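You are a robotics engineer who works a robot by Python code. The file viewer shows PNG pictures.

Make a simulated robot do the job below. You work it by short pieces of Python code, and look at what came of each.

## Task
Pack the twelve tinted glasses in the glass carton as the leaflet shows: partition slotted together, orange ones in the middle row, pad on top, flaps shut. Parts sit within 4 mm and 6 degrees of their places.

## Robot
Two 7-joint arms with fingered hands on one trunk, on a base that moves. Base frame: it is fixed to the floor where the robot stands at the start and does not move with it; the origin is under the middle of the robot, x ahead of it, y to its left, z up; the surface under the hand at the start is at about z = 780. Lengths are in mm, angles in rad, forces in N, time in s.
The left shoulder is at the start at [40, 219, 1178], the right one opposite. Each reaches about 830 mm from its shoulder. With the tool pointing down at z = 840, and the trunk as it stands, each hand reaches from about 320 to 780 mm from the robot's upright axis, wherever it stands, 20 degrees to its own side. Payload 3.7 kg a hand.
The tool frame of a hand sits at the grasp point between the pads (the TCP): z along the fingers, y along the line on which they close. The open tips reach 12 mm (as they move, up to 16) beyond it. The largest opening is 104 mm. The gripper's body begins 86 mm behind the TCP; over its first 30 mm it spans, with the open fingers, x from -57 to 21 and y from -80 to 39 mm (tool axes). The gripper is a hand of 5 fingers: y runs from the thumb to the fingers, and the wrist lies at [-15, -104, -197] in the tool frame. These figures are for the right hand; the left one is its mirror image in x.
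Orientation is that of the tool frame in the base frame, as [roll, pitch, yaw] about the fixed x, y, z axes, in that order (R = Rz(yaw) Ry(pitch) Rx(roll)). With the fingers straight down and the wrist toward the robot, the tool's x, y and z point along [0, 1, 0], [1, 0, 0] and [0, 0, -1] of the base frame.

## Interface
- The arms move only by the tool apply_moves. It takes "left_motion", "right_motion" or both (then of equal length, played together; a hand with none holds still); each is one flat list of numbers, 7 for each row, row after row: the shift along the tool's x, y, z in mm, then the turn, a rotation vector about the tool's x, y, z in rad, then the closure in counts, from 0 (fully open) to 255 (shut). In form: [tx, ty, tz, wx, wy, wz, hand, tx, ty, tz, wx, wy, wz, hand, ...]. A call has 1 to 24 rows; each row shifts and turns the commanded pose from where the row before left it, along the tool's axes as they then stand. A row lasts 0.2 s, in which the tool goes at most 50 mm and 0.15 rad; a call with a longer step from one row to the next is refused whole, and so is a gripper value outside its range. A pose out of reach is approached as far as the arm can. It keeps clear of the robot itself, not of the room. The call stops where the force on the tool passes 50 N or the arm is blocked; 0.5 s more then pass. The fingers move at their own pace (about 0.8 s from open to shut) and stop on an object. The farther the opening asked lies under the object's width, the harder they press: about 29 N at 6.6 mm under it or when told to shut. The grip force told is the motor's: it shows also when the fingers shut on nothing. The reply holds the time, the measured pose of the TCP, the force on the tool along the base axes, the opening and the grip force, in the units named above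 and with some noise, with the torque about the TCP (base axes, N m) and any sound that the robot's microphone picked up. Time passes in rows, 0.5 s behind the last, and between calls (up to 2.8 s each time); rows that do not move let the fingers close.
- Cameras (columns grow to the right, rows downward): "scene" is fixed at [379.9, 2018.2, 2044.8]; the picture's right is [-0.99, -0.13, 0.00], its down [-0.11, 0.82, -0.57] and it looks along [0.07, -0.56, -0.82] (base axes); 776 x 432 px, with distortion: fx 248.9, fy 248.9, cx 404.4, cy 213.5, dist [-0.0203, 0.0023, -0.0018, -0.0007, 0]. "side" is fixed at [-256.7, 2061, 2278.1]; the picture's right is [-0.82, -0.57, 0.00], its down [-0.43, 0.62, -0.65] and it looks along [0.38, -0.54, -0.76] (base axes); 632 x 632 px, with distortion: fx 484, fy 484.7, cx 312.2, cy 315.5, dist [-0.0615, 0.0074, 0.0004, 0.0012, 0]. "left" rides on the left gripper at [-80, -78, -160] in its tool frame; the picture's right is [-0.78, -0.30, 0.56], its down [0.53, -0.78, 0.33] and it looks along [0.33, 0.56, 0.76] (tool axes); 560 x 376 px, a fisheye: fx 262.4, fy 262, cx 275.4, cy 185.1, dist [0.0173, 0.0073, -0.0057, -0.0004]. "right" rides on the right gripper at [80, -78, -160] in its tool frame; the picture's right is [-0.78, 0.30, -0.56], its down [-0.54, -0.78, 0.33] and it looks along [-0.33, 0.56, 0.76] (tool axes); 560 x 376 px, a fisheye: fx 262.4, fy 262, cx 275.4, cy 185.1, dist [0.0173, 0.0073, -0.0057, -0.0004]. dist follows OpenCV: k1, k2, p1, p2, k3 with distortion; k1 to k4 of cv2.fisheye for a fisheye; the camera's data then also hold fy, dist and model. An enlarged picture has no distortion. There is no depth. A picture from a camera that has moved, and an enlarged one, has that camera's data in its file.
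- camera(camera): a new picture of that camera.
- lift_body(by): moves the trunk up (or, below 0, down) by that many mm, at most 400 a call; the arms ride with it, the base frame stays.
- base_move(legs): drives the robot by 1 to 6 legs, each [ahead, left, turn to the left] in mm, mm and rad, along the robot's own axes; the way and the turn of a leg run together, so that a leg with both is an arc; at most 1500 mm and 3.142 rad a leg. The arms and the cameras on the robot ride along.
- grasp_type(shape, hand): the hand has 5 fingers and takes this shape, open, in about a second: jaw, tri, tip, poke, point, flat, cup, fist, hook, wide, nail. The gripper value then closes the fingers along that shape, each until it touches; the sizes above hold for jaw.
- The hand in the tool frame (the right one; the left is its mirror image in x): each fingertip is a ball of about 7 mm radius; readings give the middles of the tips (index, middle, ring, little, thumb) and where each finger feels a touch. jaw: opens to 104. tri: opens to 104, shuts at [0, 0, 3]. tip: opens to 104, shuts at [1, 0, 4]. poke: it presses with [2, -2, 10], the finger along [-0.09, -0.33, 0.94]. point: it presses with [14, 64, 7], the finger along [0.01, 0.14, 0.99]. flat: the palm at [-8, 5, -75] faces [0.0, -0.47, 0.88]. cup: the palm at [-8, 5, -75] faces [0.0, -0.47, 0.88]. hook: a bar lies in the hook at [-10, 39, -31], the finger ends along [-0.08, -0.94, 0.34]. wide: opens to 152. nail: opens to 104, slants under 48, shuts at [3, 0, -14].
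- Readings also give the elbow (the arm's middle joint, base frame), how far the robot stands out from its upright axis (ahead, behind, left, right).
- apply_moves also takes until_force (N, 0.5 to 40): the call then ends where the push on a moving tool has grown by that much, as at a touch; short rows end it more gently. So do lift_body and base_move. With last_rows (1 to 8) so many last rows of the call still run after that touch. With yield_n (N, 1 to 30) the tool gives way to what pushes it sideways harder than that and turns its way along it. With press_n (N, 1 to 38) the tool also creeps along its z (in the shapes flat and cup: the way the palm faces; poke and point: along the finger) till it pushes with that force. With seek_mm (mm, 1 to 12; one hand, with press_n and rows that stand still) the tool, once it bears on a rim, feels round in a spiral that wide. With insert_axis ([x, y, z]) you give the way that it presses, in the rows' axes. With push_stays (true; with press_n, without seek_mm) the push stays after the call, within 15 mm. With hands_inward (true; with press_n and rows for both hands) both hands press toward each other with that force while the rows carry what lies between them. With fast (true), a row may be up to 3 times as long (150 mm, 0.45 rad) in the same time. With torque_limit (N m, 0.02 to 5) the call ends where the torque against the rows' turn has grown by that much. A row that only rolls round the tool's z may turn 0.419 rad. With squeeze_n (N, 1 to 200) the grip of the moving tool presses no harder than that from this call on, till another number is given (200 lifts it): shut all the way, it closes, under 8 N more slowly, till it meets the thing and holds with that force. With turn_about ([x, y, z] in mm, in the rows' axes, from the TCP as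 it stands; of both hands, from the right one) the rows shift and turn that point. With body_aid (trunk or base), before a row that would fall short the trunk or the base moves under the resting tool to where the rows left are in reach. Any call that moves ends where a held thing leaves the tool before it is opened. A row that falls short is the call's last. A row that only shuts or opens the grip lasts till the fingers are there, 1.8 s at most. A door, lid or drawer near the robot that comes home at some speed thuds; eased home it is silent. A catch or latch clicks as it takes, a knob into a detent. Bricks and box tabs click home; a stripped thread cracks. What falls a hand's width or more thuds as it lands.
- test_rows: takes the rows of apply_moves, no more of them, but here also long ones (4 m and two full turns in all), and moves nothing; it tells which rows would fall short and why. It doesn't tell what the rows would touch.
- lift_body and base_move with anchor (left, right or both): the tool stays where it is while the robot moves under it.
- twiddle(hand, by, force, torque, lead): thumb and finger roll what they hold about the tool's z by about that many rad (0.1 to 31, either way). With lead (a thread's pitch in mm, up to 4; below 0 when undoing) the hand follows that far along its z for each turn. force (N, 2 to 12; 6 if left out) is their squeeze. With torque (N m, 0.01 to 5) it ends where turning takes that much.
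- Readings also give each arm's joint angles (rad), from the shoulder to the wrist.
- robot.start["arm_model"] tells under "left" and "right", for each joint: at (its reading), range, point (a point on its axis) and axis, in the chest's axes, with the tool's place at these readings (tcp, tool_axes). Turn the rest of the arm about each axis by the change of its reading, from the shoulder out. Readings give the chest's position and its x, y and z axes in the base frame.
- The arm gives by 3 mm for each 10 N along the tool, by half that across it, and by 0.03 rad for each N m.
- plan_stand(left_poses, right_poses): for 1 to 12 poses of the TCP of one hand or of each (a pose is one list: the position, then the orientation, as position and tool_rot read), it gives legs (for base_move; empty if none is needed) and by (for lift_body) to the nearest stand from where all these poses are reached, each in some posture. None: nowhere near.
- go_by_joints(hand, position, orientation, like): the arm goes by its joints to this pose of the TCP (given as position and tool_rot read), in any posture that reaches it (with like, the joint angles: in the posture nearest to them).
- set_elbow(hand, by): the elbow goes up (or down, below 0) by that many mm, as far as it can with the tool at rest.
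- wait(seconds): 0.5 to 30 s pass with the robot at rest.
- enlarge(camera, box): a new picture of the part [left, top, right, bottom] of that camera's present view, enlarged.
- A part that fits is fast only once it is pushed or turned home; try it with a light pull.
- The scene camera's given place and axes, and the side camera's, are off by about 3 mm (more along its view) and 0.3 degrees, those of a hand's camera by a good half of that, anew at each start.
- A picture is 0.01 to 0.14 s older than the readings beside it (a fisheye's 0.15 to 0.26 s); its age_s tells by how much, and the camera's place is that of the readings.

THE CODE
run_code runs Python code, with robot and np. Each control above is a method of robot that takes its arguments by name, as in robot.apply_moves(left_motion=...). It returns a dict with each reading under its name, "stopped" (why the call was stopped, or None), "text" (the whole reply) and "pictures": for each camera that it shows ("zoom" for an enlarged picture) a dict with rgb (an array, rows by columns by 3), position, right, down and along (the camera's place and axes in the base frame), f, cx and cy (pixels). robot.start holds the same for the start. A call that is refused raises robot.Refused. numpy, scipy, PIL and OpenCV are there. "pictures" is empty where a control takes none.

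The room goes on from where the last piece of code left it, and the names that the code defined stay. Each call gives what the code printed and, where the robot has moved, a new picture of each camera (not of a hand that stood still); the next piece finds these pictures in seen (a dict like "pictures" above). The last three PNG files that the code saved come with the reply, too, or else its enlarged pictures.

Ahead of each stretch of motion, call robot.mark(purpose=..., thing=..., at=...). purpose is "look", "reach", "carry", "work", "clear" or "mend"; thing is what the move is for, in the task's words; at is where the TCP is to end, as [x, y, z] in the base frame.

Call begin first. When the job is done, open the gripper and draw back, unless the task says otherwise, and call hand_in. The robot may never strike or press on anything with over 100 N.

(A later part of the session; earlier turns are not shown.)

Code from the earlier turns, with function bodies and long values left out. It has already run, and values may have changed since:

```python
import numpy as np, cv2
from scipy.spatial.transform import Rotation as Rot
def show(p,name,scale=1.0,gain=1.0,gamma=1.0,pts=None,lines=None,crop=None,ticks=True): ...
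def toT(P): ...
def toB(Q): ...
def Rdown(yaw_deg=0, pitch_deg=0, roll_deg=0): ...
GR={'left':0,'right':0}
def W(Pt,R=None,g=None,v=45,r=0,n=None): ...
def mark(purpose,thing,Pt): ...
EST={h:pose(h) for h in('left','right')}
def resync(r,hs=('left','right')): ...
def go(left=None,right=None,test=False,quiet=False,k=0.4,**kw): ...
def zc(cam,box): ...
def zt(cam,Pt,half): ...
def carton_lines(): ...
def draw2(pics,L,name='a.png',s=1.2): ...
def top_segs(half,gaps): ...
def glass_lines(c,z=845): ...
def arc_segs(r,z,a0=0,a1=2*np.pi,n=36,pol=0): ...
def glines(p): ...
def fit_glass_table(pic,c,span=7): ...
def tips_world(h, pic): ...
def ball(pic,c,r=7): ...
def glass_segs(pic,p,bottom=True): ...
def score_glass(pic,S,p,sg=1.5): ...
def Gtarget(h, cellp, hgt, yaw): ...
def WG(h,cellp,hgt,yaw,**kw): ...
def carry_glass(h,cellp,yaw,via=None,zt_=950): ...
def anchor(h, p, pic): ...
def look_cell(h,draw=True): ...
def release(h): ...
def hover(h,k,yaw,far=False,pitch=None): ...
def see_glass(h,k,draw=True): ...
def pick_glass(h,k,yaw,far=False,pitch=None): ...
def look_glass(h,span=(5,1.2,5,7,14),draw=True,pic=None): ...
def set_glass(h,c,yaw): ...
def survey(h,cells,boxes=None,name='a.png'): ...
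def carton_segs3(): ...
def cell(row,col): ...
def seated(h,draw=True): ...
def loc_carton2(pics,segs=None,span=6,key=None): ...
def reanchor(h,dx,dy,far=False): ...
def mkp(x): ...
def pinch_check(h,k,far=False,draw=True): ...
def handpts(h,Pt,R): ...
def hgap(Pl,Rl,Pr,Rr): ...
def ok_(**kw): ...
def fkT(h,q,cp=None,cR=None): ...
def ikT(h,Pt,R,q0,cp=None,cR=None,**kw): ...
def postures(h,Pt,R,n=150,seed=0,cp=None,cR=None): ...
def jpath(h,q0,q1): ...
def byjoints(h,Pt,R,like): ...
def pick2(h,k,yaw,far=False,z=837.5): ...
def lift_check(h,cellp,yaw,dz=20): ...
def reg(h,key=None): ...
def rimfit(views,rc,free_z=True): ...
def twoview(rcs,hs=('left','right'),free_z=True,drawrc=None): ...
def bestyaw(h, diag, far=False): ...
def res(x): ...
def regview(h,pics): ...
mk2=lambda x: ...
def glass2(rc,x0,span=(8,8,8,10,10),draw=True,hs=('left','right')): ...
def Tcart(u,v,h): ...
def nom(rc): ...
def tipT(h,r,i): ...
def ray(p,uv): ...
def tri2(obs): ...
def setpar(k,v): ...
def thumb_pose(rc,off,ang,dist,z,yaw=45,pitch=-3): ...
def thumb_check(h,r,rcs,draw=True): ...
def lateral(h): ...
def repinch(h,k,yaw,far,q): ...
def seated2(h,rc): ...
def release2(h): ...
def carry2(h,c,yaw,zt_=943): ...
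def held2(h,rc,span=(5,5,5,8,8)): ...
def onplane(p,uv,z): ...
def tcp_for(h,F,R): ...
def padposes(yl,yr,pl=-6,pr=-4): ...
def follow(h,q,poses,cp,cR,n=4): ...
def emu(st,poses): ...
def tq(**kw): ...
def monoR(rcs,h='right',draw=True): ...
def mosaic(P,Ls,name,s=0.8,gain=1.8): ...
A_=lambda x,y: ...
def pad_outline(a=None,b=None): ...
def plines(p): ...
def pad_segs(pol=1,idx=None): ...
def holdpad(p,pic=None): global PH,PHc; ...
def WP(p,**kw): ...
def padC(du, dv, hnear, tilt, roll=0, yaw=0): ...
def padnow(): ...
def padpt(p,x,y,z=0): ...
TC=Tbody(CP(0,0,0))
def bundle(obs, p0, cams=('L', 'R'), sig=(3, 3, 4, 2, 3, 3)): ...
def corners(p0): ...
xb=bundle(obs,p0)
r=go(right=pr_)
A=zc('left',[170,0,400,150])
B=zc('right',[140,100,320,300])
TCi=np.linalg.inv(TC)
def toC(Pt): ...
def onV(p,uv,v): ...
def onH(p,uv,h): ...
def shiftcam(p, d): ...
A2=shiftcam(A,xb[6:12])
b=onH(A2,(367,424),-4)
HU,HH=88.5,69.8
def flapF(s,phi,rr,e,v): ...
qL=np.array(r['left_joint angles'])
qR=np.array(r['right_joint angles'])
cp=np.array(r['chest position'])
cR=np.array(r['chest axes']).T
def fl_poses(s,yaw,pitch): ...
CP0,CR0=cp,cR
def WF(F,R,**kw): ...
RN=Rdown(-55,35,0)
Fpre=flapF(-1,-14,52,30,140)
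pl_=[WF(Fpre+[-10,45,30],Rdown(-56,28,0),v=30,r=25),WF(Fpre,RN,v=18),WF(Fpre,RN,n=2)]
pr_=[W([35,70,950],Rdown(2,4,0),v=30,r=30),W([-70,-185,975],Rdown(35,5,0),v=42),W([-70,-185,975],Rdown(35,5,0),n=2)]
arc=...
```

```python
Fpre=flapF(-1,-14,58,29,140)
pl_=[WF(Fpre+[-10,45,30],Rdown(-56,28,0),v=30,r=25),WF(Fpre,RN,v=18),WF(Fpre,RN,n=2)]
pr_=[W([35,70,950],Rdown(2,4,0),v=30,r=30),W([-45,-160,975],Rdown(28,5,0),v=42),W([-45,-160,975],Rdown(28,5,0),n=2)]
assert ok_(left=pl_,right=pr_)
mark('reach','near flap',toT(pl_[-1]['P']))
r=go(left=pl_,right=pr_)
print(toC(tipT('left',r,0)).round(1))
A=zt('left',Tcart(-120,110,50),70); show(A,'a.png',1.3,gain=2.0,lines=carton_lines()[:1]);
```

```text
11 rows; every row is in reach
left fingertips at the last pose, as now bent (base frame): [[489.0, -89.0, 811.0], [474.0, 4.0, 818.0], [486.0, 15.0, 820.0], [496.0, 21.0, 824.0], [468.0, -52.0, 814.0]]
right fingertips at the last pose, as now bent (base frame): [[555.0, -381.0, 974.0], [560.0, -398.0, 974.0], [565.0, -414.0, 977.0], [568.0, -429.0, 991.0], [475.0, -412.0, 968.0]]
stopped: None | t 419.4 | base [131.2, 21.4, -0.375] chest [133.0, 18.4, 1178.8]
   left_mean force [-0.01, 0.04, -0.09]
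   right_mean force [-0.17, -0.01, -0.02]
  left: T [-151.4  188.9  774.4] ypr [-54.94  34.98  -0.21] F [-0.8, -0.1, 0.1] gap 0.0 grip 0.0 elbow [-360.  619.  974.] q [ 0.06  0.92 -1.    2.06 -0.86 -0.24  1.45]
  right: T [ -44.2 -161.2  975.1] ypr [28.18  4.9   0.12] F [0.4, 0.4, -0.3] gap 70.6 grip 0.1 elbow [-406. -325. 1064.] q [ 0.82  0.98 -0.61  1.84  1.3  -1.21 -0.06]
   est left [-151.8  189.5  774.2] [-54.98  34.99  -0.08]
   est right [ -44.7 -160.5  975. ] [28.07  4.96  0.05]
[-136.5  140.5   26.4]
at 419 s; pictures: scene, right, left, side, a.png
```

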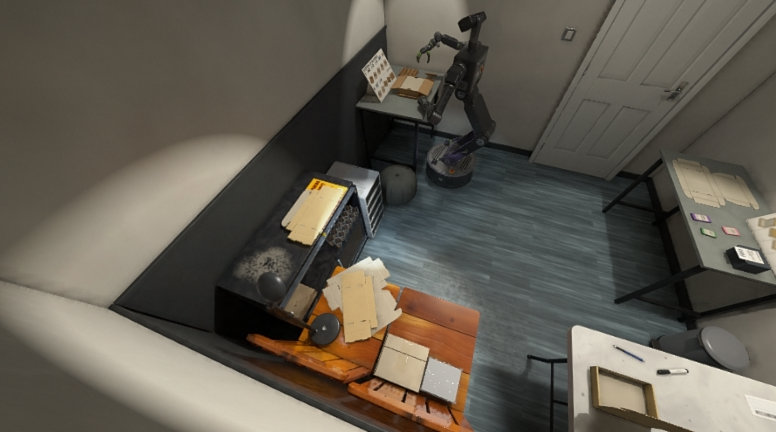

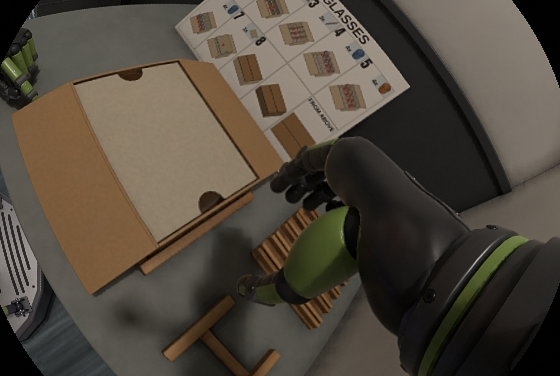

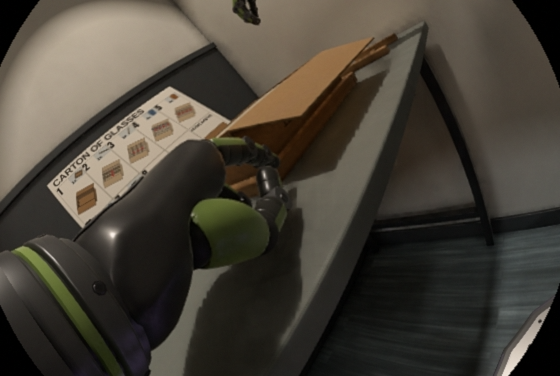

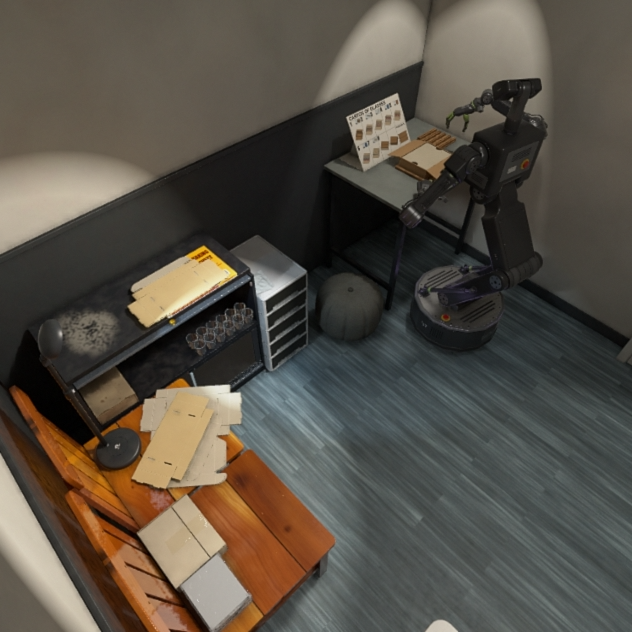

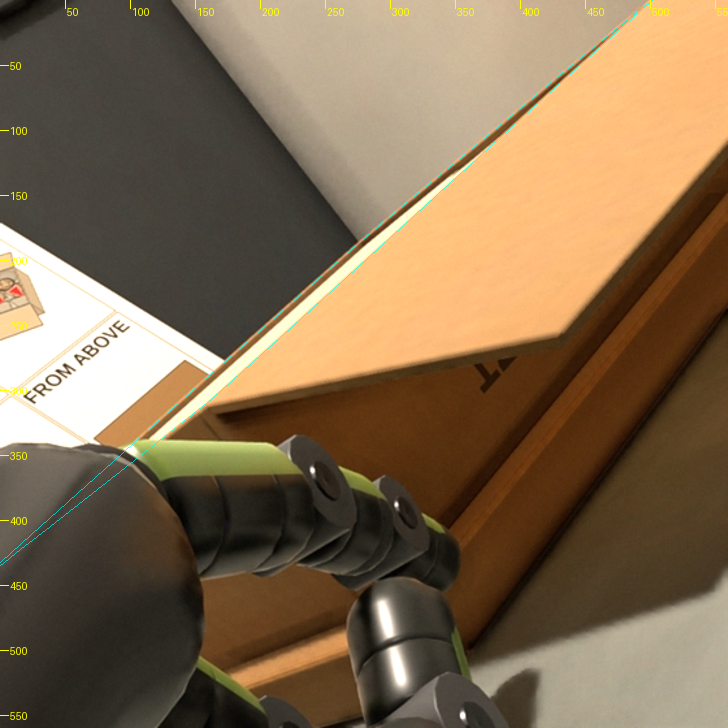

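```python
Z=zc('right',[200,30,340,170]); show(Z,'b.png',1.3,gain=1.5,ticks=False)
arc=[WF(flapF(-1,-14,58,29,108),RN,v=12,r=6)]+[WF(flapF(-1,ph_,rr,e,v),RN,n=2) for ph_,rr,e,v in[(5,58,22,105),(28,57,16,104),(52,56,12,103),(76,56,10,102),(100,56,8,102)]]
assert ok_(left=arc)
mark('work','near flap',toT(arc[-1]['P']))
r=go(left=arc,until_force=8)
print(toC(tipT('left',r,0)).round(1), r.get('left_touch'))
```

```text
13 rows; every row is in reach
left fingertips at the last pose, as now bent (base frame): [[529.0, -134.0, 911.0], [515.0, -42.0, 918.0], [526.0, -31.0, 921.0], [537.0, -25.0, 925.0], [509.0, -98.0, 915.0]]
stopped: None | t 426.5 | base [131.2, 21.4, -0.375] chest [133.4, 18.1, 1178.8]
   left_touch [[-9.5, 70.2, 5.0], None, None, None, None]
  left: T [-102.9  151.7  875.9] ypr [-55.08  34.93  -0.07] F [-0.2, -0.7, -0.5] gap 0.0 grip 0.1 elbow [-271.  608. 1015.] q [ 0.59  0.96 -1.27  2.23 -0.22 -0.48  1.14]
   est left [-102.7  152.   875. ] [-5.503e+01  3.497e+01 -3.000e-02]
[-88.5 101.2 128.4] [[-9.5, 70.2, 5.0], None, None, None, None]
at 426 s; pictures: scene, left, side, b.png
```

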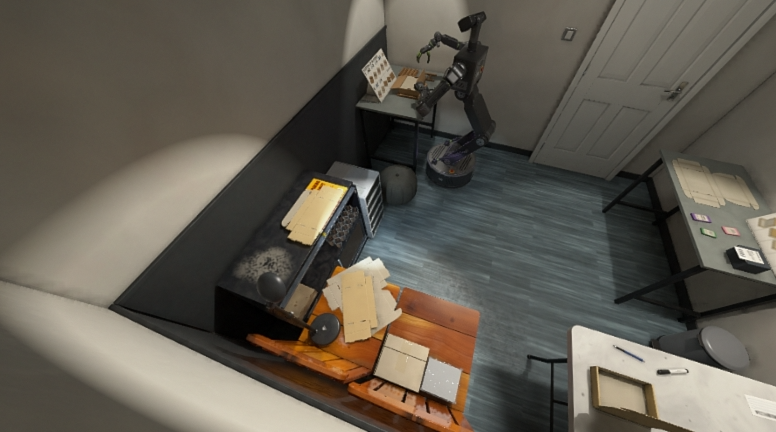

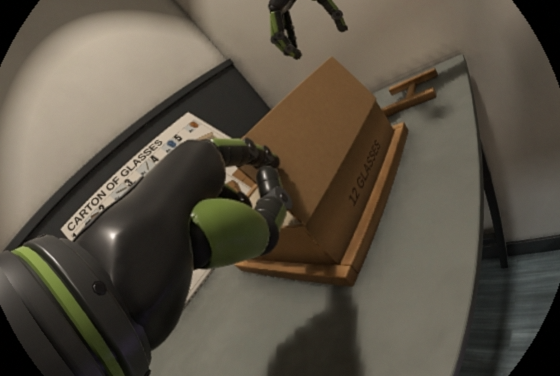

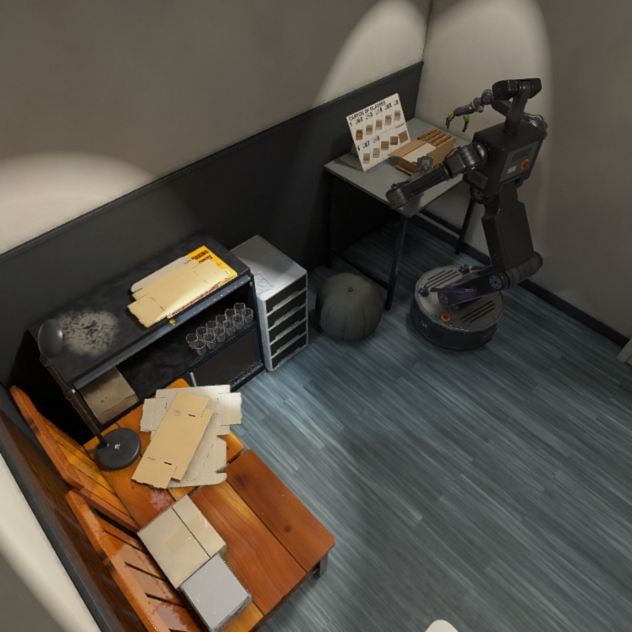

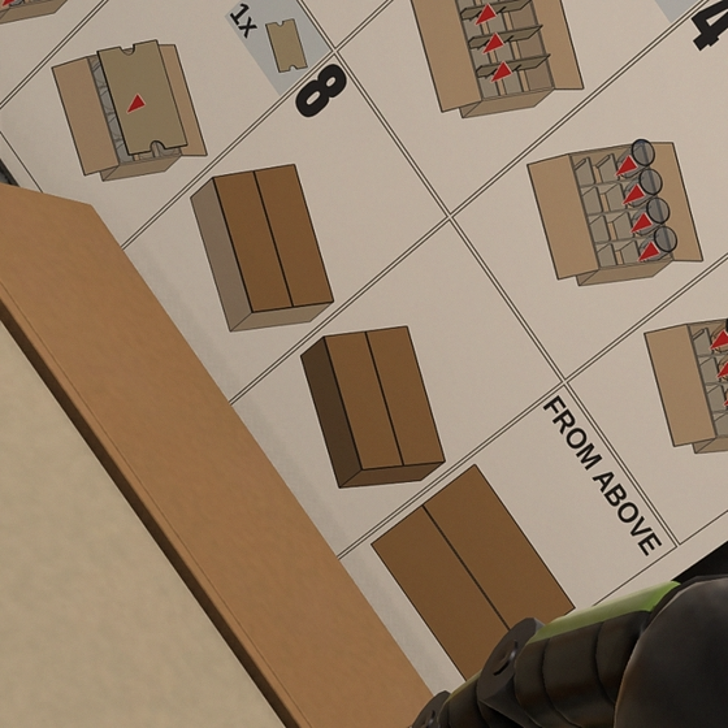

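```python
RP=Rdown(-55,20,0)
arc=[WF(flapF(-1,124,58,8,102),Rdown(-55,31,0),n=2),WF(flapF(-1,148,60,8,103),Rdown(-55,26,0),n=2),WF(flapF(-1,166,62,7,104),Rdown(-55,21,0),n=2),WF(Tcart(-27,105,84),RP,n=2),WF(Tcart(-27,105,75),RP,n=7)]
assert ok_(left=arc)
mark('work','near flap',toT(arc[-1]['P']))
r=go(left=arc,until_force=3)
print(toC(tipT('left',r,0)).round(1), r.get('left_touch'), [l for l in r['text'].split('\n') if 'sound' in l or 'heard' in l])
A=zt('left',Tcart(-45,110,68),60); B=zt('right',Tcart(-20,-100,68),70)
draw2([A,B],[],'a.png',1.3)
```

```text
15 rows; every row is in reach
left fingertips at the last pose, as now bent (base frame): [[590.0, -145.0, 860.0], [577.0, -56.0, 890.0], [589.0, -45.0, 893.0], [600.0, -40.0, 897.0], [570.0, -109.0, 874.0]]
stopped: stopped in row 15 (left hand): the force on the tool changed by as much as was asked; the commanded pose now lies on the row's line, as far along as the tool got | t 431.4 | base [131.2, 21.4, -0.375] chest [134.2, 18.5, 1178.1]
   left_touch [[-14.8, 61.2, 4.7], None, None, None, None]
   heard thud
  left: T [-45.1 161.1 840.3] ypr [-54.58  20.55  -0.06] F [0.5, 1.0, 0.8] gap 95.9 grip 0.0 elbow [-205.  578. 1062.] q [ 1.01  0.89 -1.57  2.02  0.28 -0.51  0.94]
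   est left [-45.1 161.1 840.3] [-54.58  20.55  -0.06]
[-26.  105.8  79.4] [[-14.8, 61.2, 4.7], None, None, None, None] ['heard: thud']
at 431 s; pictures: scene, left, side, a.png
```

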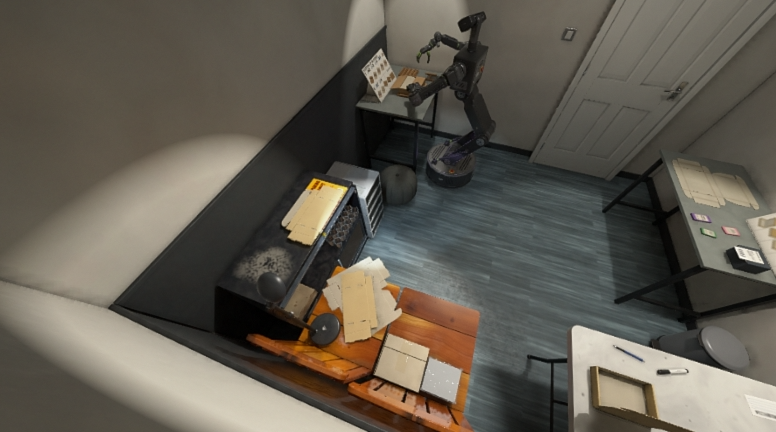

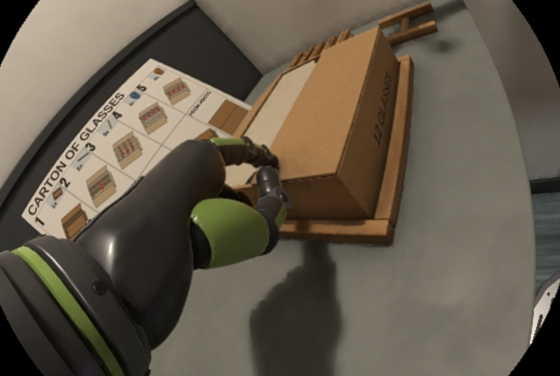

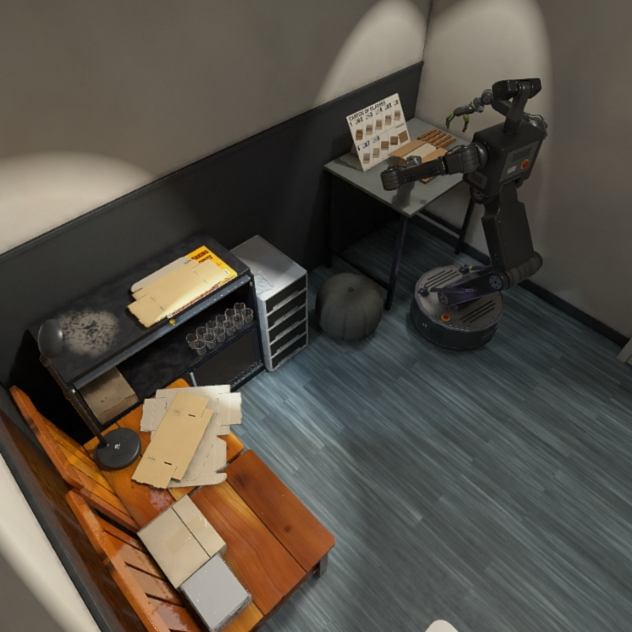

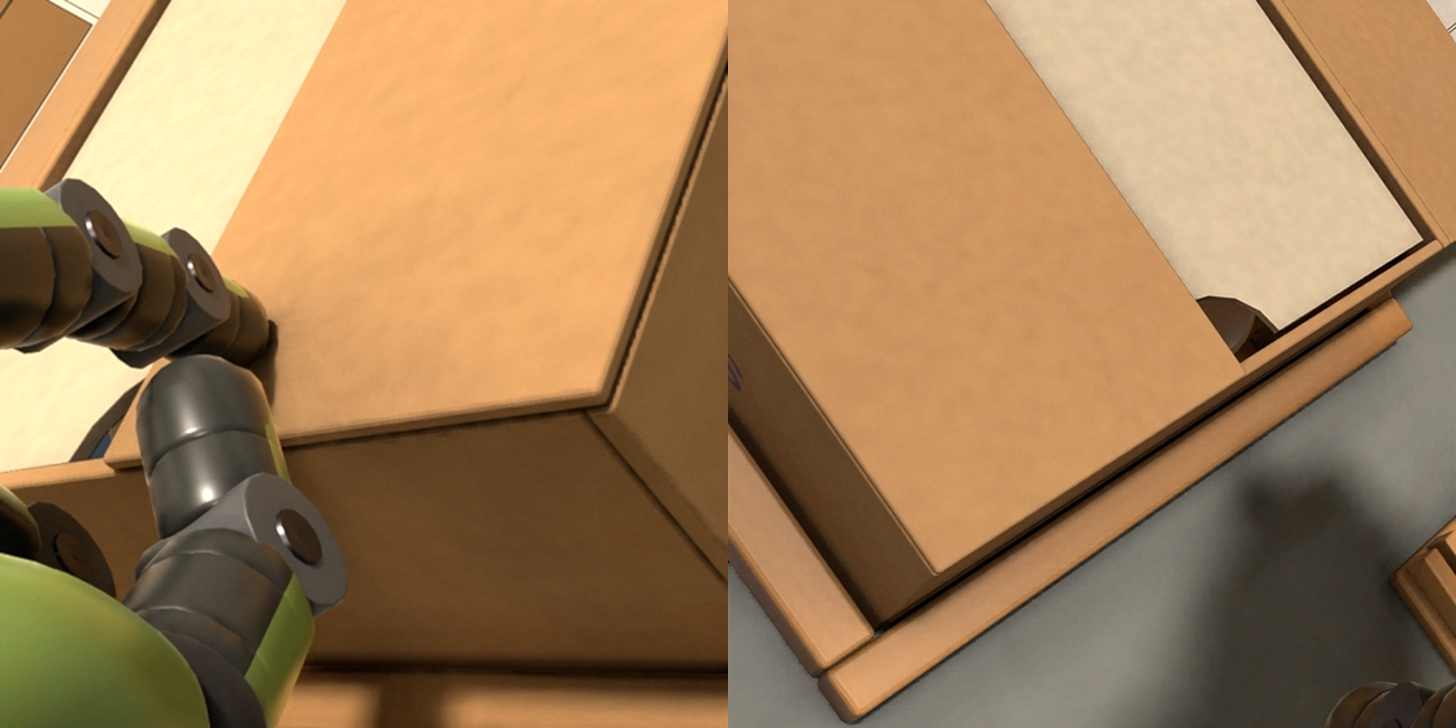

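```python
RF=Rdown(-63,35,0)
Fpre=flapF(1,-14,61,29,140)
pl_=[WF(Tcart(-20,122,100),Rdown(-56,22,0),v=14,r=12),WF(Tcart(95,165,85),Rdown(-61,30,0),v=32,r=30),WF(Fpre+[-3,14,10],RF,v=22,r=10),WF(Fpre,RF,v=12),WF(Fpre,RF,n=2)]
arc=[WF(flapF(1,-14,61,29,108),RF,v=12,r=6)]+[WF(flapF(1,ph_,rr,e,v),RF,n=2) for ph_,rr,e,v in[(5,60,24,105),(28,57,20,103),(52,55,18,102),(76,54,16,101),(100,54,12,101)]]
print(ok_(left=pl_[:-1]+[dict(a,n=1) if a['n'] else a for a in arc[:3]]))
assert ok_(left=pl_)
mark('reach','far flap',toT(pl_[-1]['P']))
r=go(left=pl_)
print(toC(tipT('left',r,0)).round(1), r.get('left_touch'))
A=zt('left',Tcart(110,110,50),70); B=zt('right',Tcart(-20,-100,68),70)
draw2([A,B],[],'a.png',1.3)
```

```text
16 rows; every row is in reach
left fingertips at the last pose, as now bent (base frame): [[761.0, -179.0, 862.0], [760.0, -86.0, 869.0], [773.0, -77.0, 871.0], [785.0, -72.0, 875.0], [746.0, -140.0, 865.0]]
True
13 rows; every row is in reach
left fingertips at the last pose, as now bent (base frame): [[760.0, -141.0, 810.0], [759.0, -48.0, 817.0], [772.0, -39.0, 819.0], [783.0, -34.0, 823.0], [745.0, -102.0, 813.0]]
stopped: None | t 434.3 | base [131.2, 21.4, -0.375] chest [134.8, 18.0, 1178.2]
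   left_mean force [0.17, -0.18, -0.19]
   right_mean force [0.03, -0.44, -0.16]
  left: T [132.  194.  773.3] ypr [-63.22  34.7    0.14] F [0.2, 0.5, 0.7] gap 0.0 grip 0.1 elbow [-151.  486. 1056.] q [ 1.14  0.55 -1.89  0.9   0.52  0.57  0.82]
   est left [132.5 193.6 773.3] [-6.309e+01  3.488e+01  6.000e-02]
[139.6 140.2  25.7] None
at 434 s; pictures: scene, left, side, a.png
```

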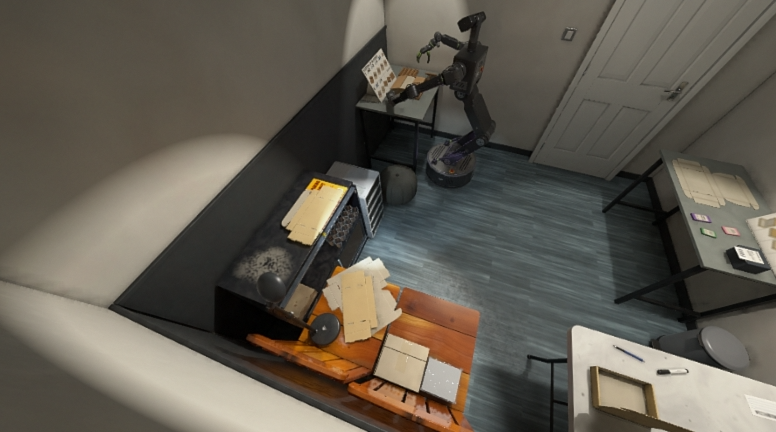

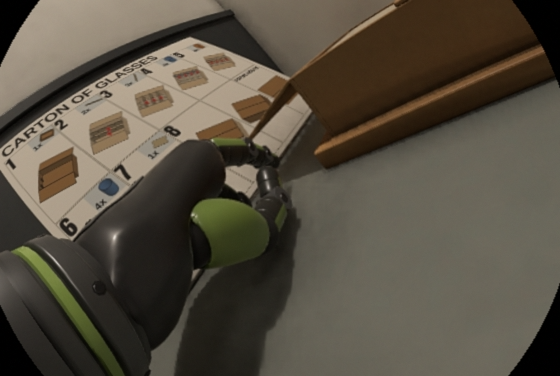

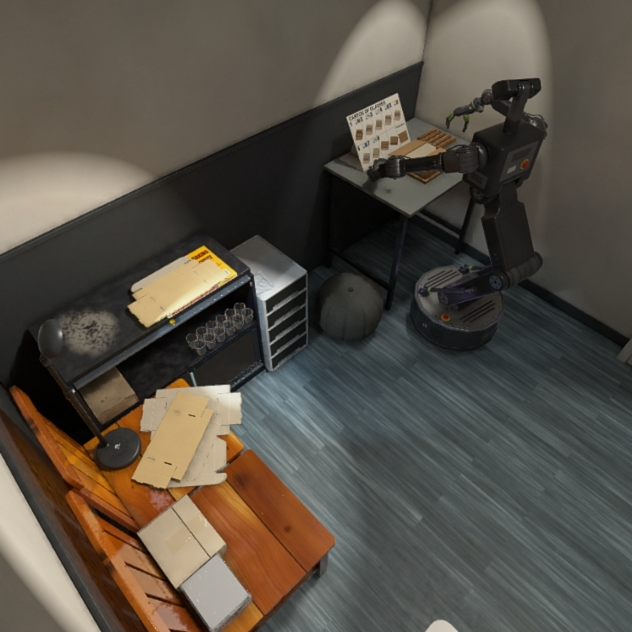

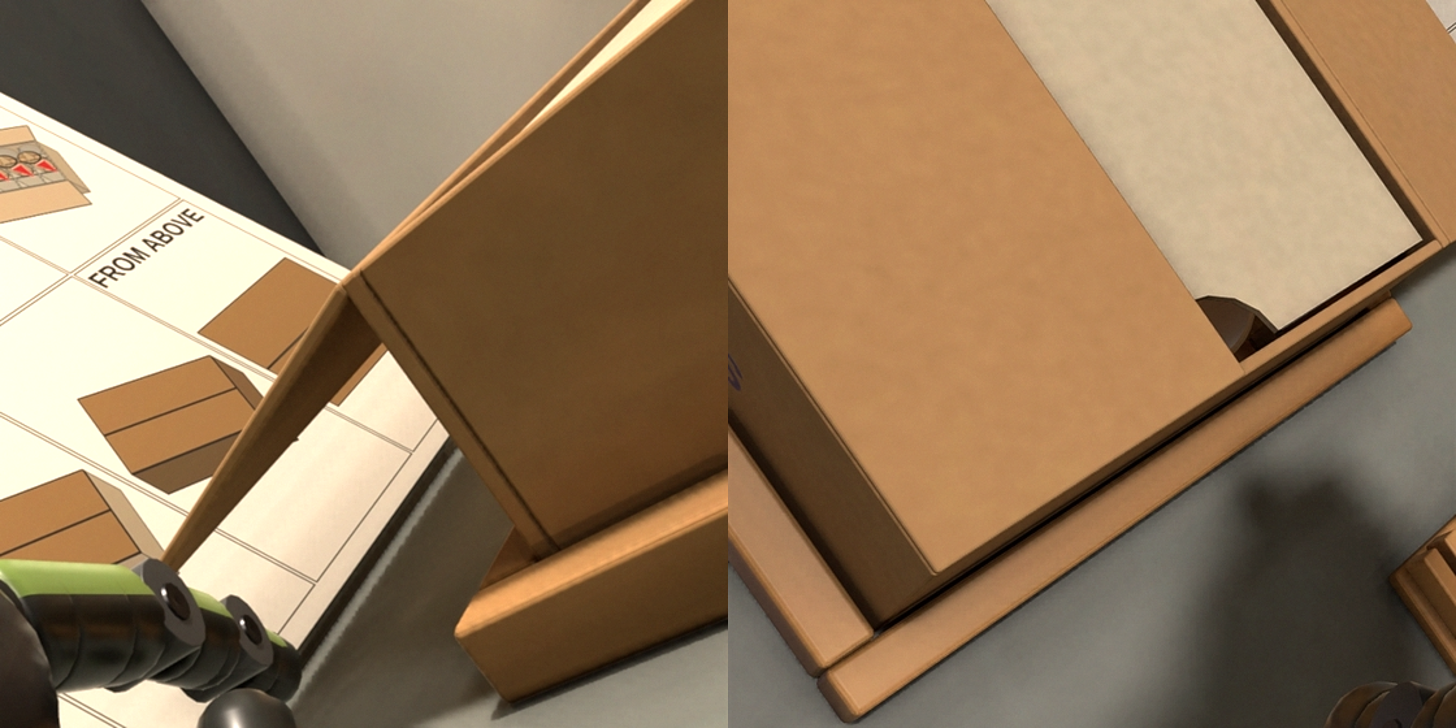

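```python
RP=Rdown(-60,20,0)
arc=[WF(flapF(1,-14,61,29,108),RF,n=3)]+[WF(flapF(1,ph_,rr,e,v),RF,n=2) for ph_,rr,e,v in[(5,60,24,105),(28,57,20,103),(52,55,18,102),(76,54,16,101),(100,54,12,101)]]
arc+=[WF(flapF(1,124,56,9,102),Rdown(-62,31,0),n=2),WF(flapF(1,148,59,8,103),Rdown(-61,26,0),n=1),WF(flapF(1,166,62,7,104),Rdown(-60,21,0),n=1),WF(Tcart(27,105,83),RP,n=2),WF(Tcart(27,105,76),RP,n=5)]
assert ok_(left=arc)
mark('work','far flap',toT(arc[-1]['P']))
r=go(left=arc,until_force=3.5)
print(toC(tipT('left',r,0)).round(1), r.get('left_touch'))
A=zt('left',Tcart(10,110,68),70); B=zt('right',Tcart(0,-100,68),70)
draw2([A,B],[],'a.png',1.3)
```

```text
24 rows; every row is in reach
left fingertips at the last pose, as now bent (base frame): [[642.0, -154.0, 860.0], [638.0, -65.0, 890.0], [651.0, -56.0, 894.0], [662.0, -52.0, 898.0], [626.0, -118.0, 874.0]]
stopped: None | t 445.6 | base [131.2, 21.4, -0.375] chest [134.4, 19.2, 1178.4]
   left_touch [[-13.8, 61.9, 4.4], None, None, None, None]
   heard thud
  left: T [ 14.5 163.6 840.3] ypr [-60.33  20.14   0.  ] F [-1.0, 0.9, 3.0] gap 0.0 grip 0.1 elbow [-164.  556. 1117.] q [ 1.33  0.81 -1.87  1.76  0.55 -0.2   0.83]
   est left [ 13.7 163.7 839.2] [-60.13  20.06  -0.  ]
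[ 27.3 104.9  78.2] [[-13.8, 61.9, 4.4], None, None, None, None]
at 446 s; pictures: scene, left, side, a.png
```

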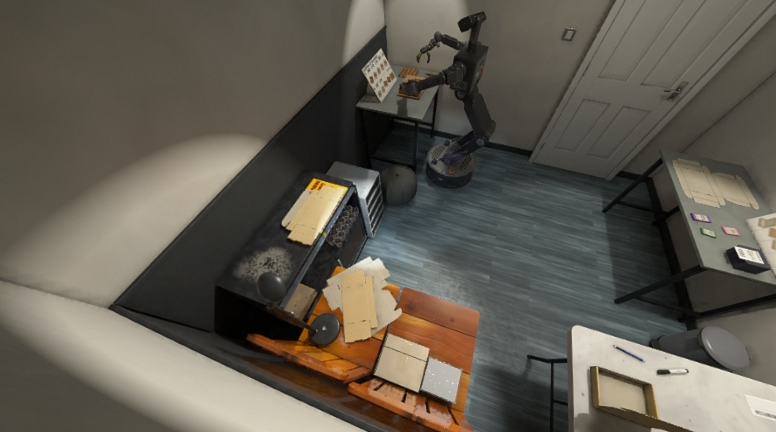

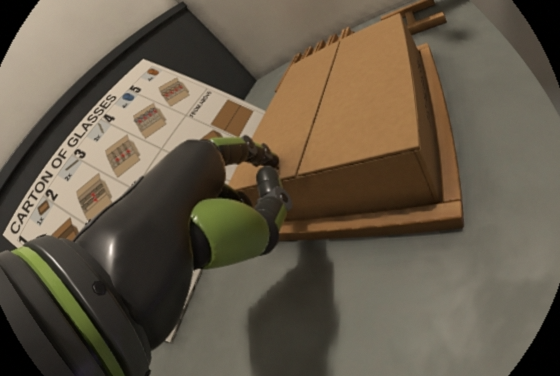

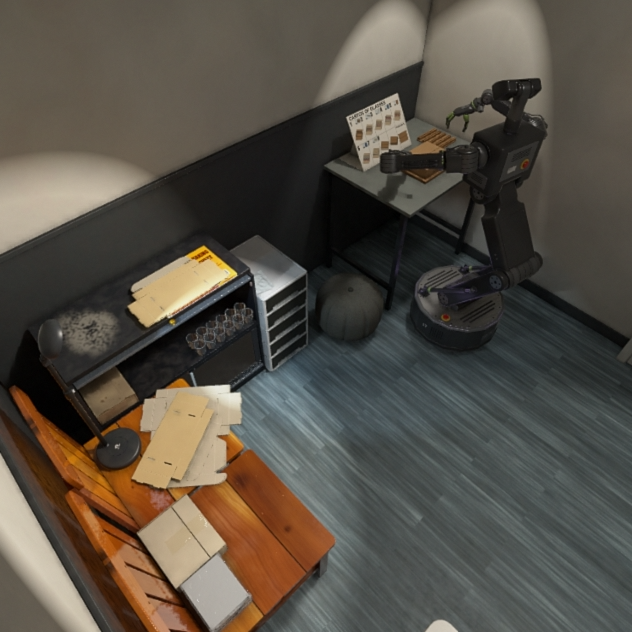

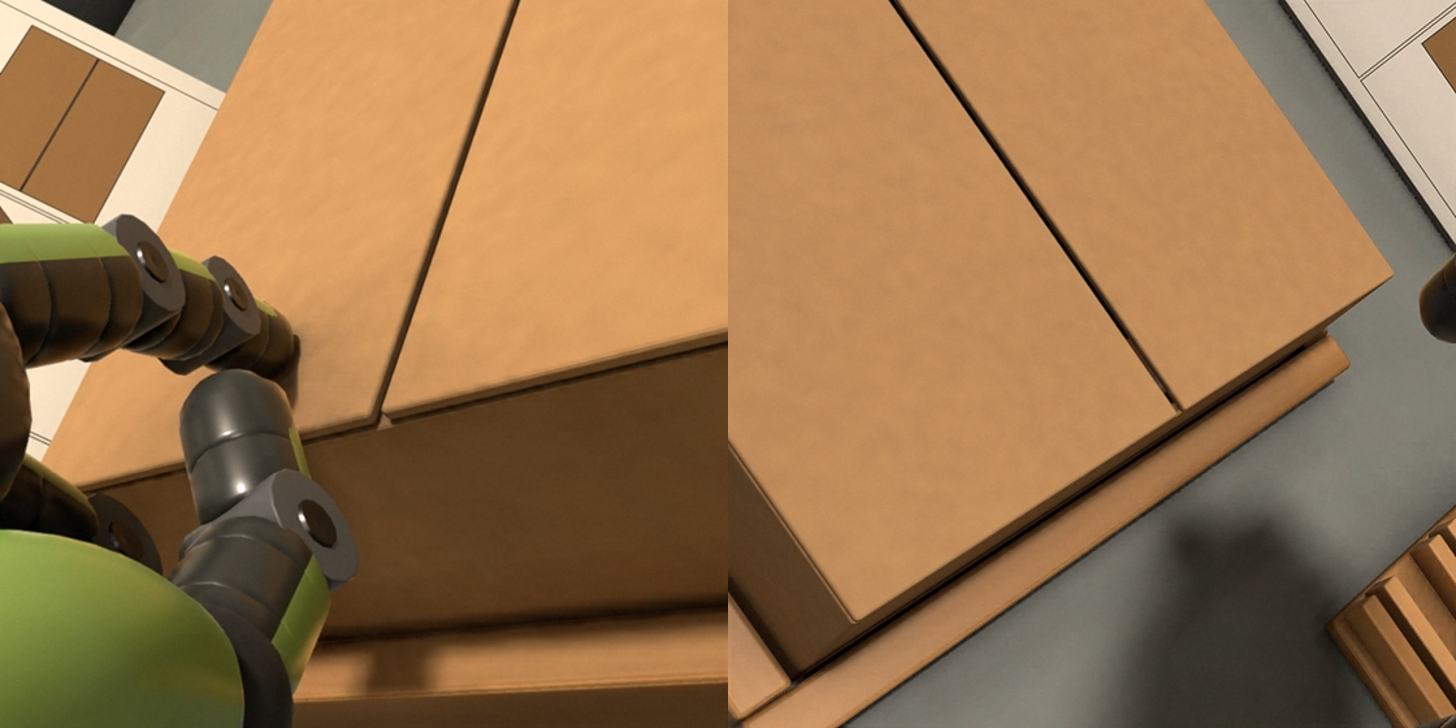

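```python
P,R=EST['left']; Pt=toT(P)
pl_=[W(Pt+[-5,12,30],R,v=15,r=15),W([-100,290,940],Rdown(-60,2,0),v=38),W([-100,290,940],Rdown(-60,2,0),n=2)]
pr_=[W([-75,-175,1000],Rdown(28,5,0),g=0,v=8)]
assert ok_(left=pl_,right=pr_)
mark('clear','glass carton',[-100,290,940])
r=go(left=pl_,right=pr_)
r=robot.grasp_type(shape='jaw',hand='left'); resync(r); GR['left']=0
print(r['left_finger_gap'],r['right_finger_gap'],r['stopped'])
A=zt('left',Tcart(0,40,60),150); B=zt('right',Tcart(0,0,60),170)
L=[toB(np.array([Tcart(*q) for q in [(90,120,71.3),(90,-120,71.3),(-90,-120,71.3),(-90,120,71.3),(90,120,71.3)]])),toB(np.array([Tcart(0,120,71.3),Tcart(0,-120,71.3)]))]
draw2([A,B],L,'a.png',1.4)
C=zt('left',Tcart(0,118,68),35); show(C,'b.png',1.2,gain=1.8,ticks=False)
S=robot.enlarge(camera='side',box=[320,70,500,250])['pictures']['zoom']; show(S,'c.png',1.2,gain=1.3,ticks=False);
```

```text
9 rows; every row is in reach
left fingertips at the last pose, as now bent (base frame): [[558.0, -13.0, 943.0], [558.0, 64.0, 998.0], [571.0, 72.0, 1003.0], [582.0, 75.0, 1007.0], [543.0, 18.0, 968.0]]
right fingertips at the last pose, as now bent (base frame): [[522.0, -391.0, 999.0], [528.0, -407.0, 999.0], [533.0, -423.0, 1002.0], [536.0, -438.0, 1016.0], [443.0, -421.0, 993.0]]
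stopped: None | t 447.9 | base [131.2, 21.4, -0.375] chest [134.1, 19.6, 1178.3]
   left_mean force [-0.5, 0.19, -0.27]
   right_mean force [0.21, -0.16, 0.0]
  left: T [-99.6 290.1 940.5] ypr [-59.87   1.87   0.06] F [-0.4, 0.0, -0.6] gap 0.0 grip 0.0 elbow [-261.  654. 1211.] q [ 1.92  1.24 -2.14  2.3   1.32 -0.66  0.27]
  right: T [ -74.8 -176.9 1000.1] ypr [28.18  4.9   0.12] F [-0.5, 0.0, 0.0] gap 101.6 grip 0.0 elbow [-429. -343. 1083.] q [ 0.79  1.1  -0.55  1.92  1.39 -1.23 -0.06]
   est left [-99.8 290.  940.2] [-5.995e+01  1.950e+00  2.000e-02]
   est right [ -74.9 -175.7 1000. ] [28.07  4.96  0.05]
96.4 98.9 None
at 449 s; pictures: scene, right, left, side, a.png, b.png, c.png
```

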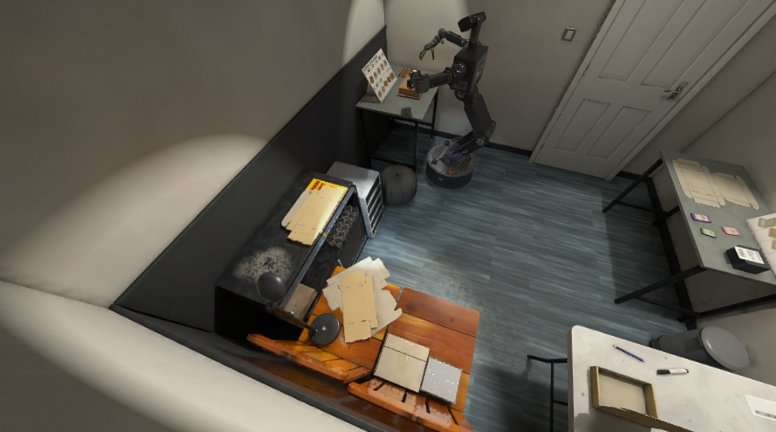

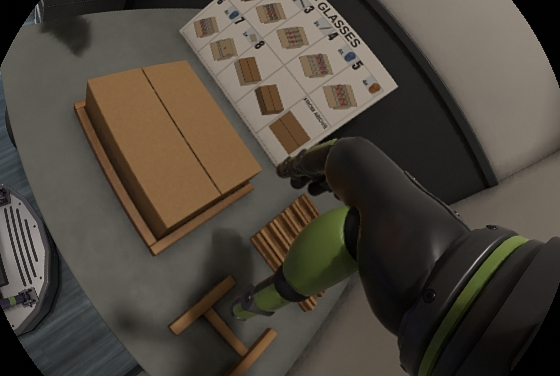

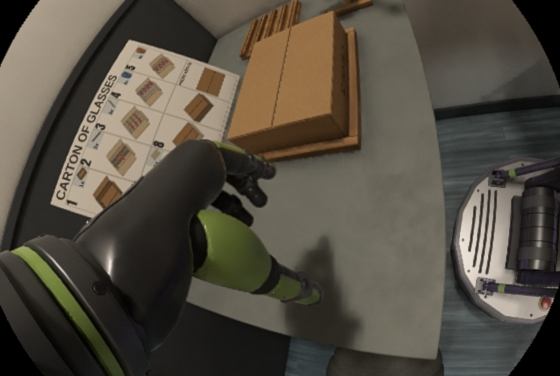

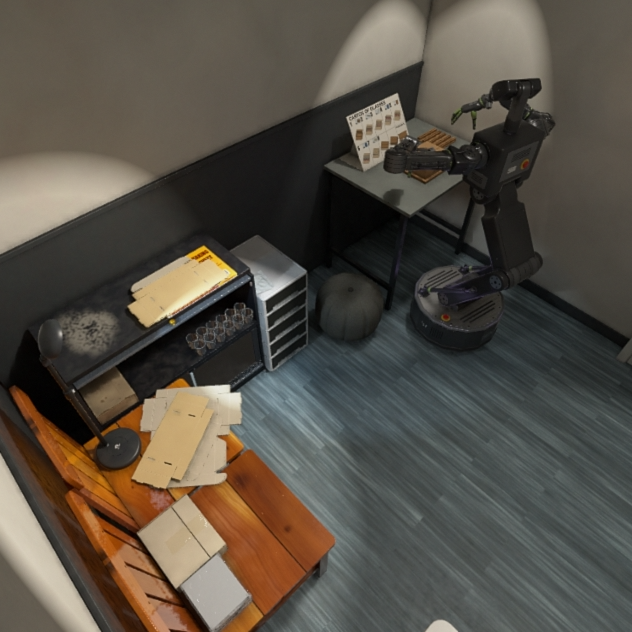

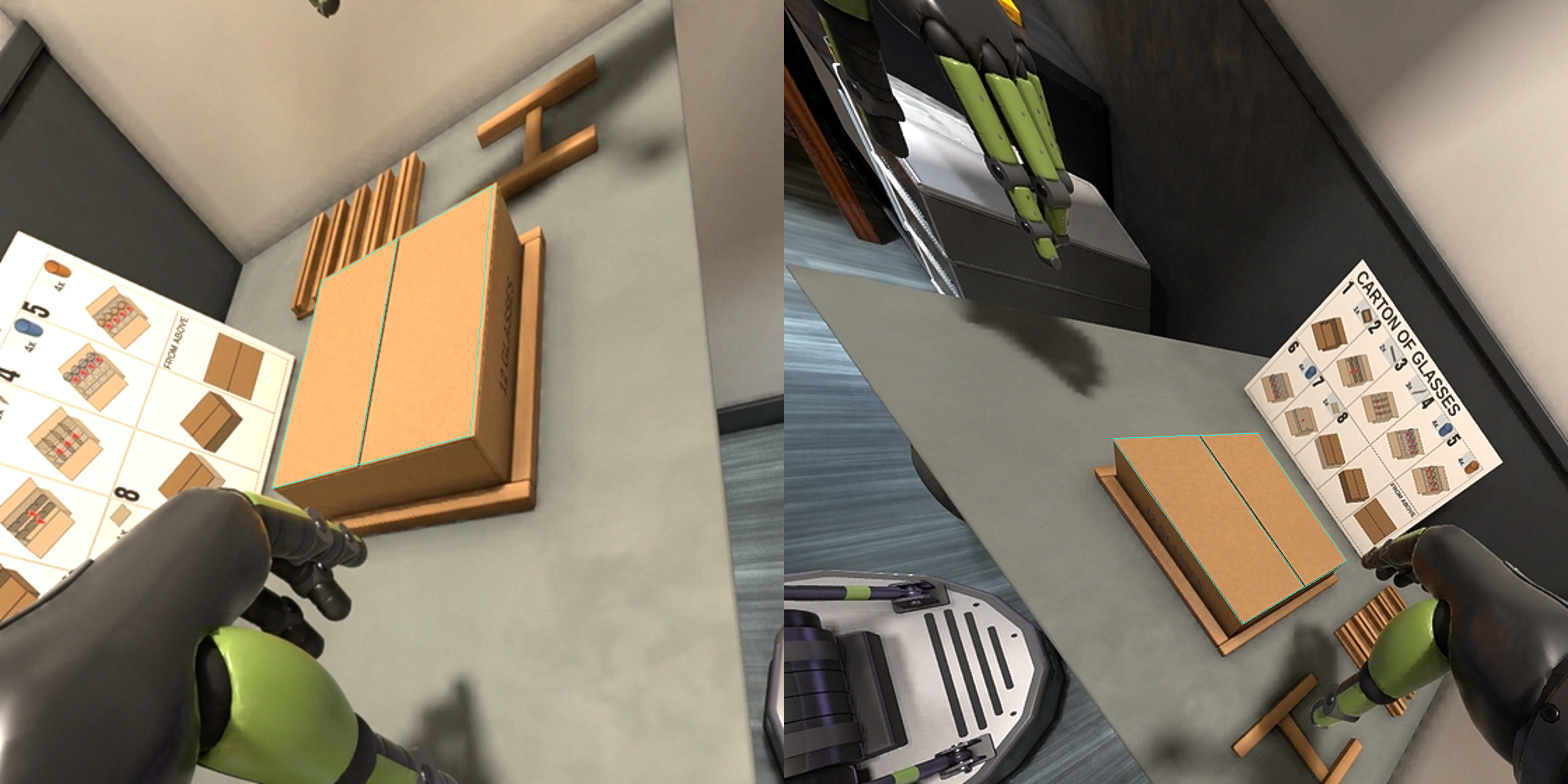

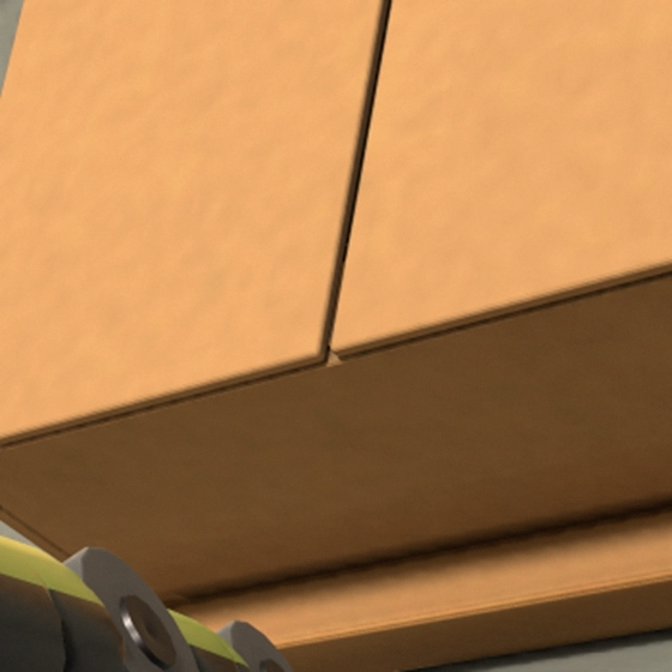

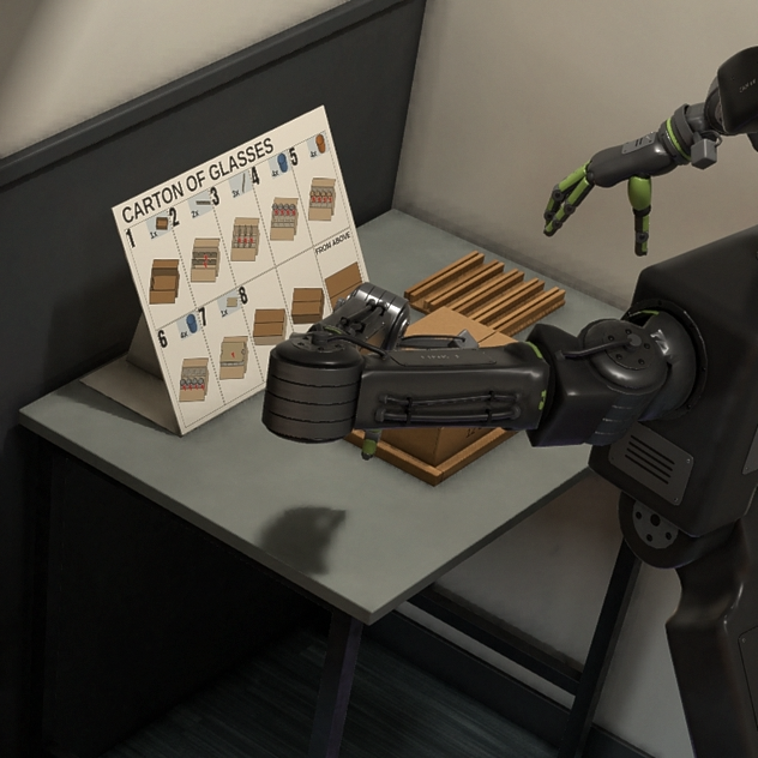

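Request:
hand_in()

```text
Handed in.
```

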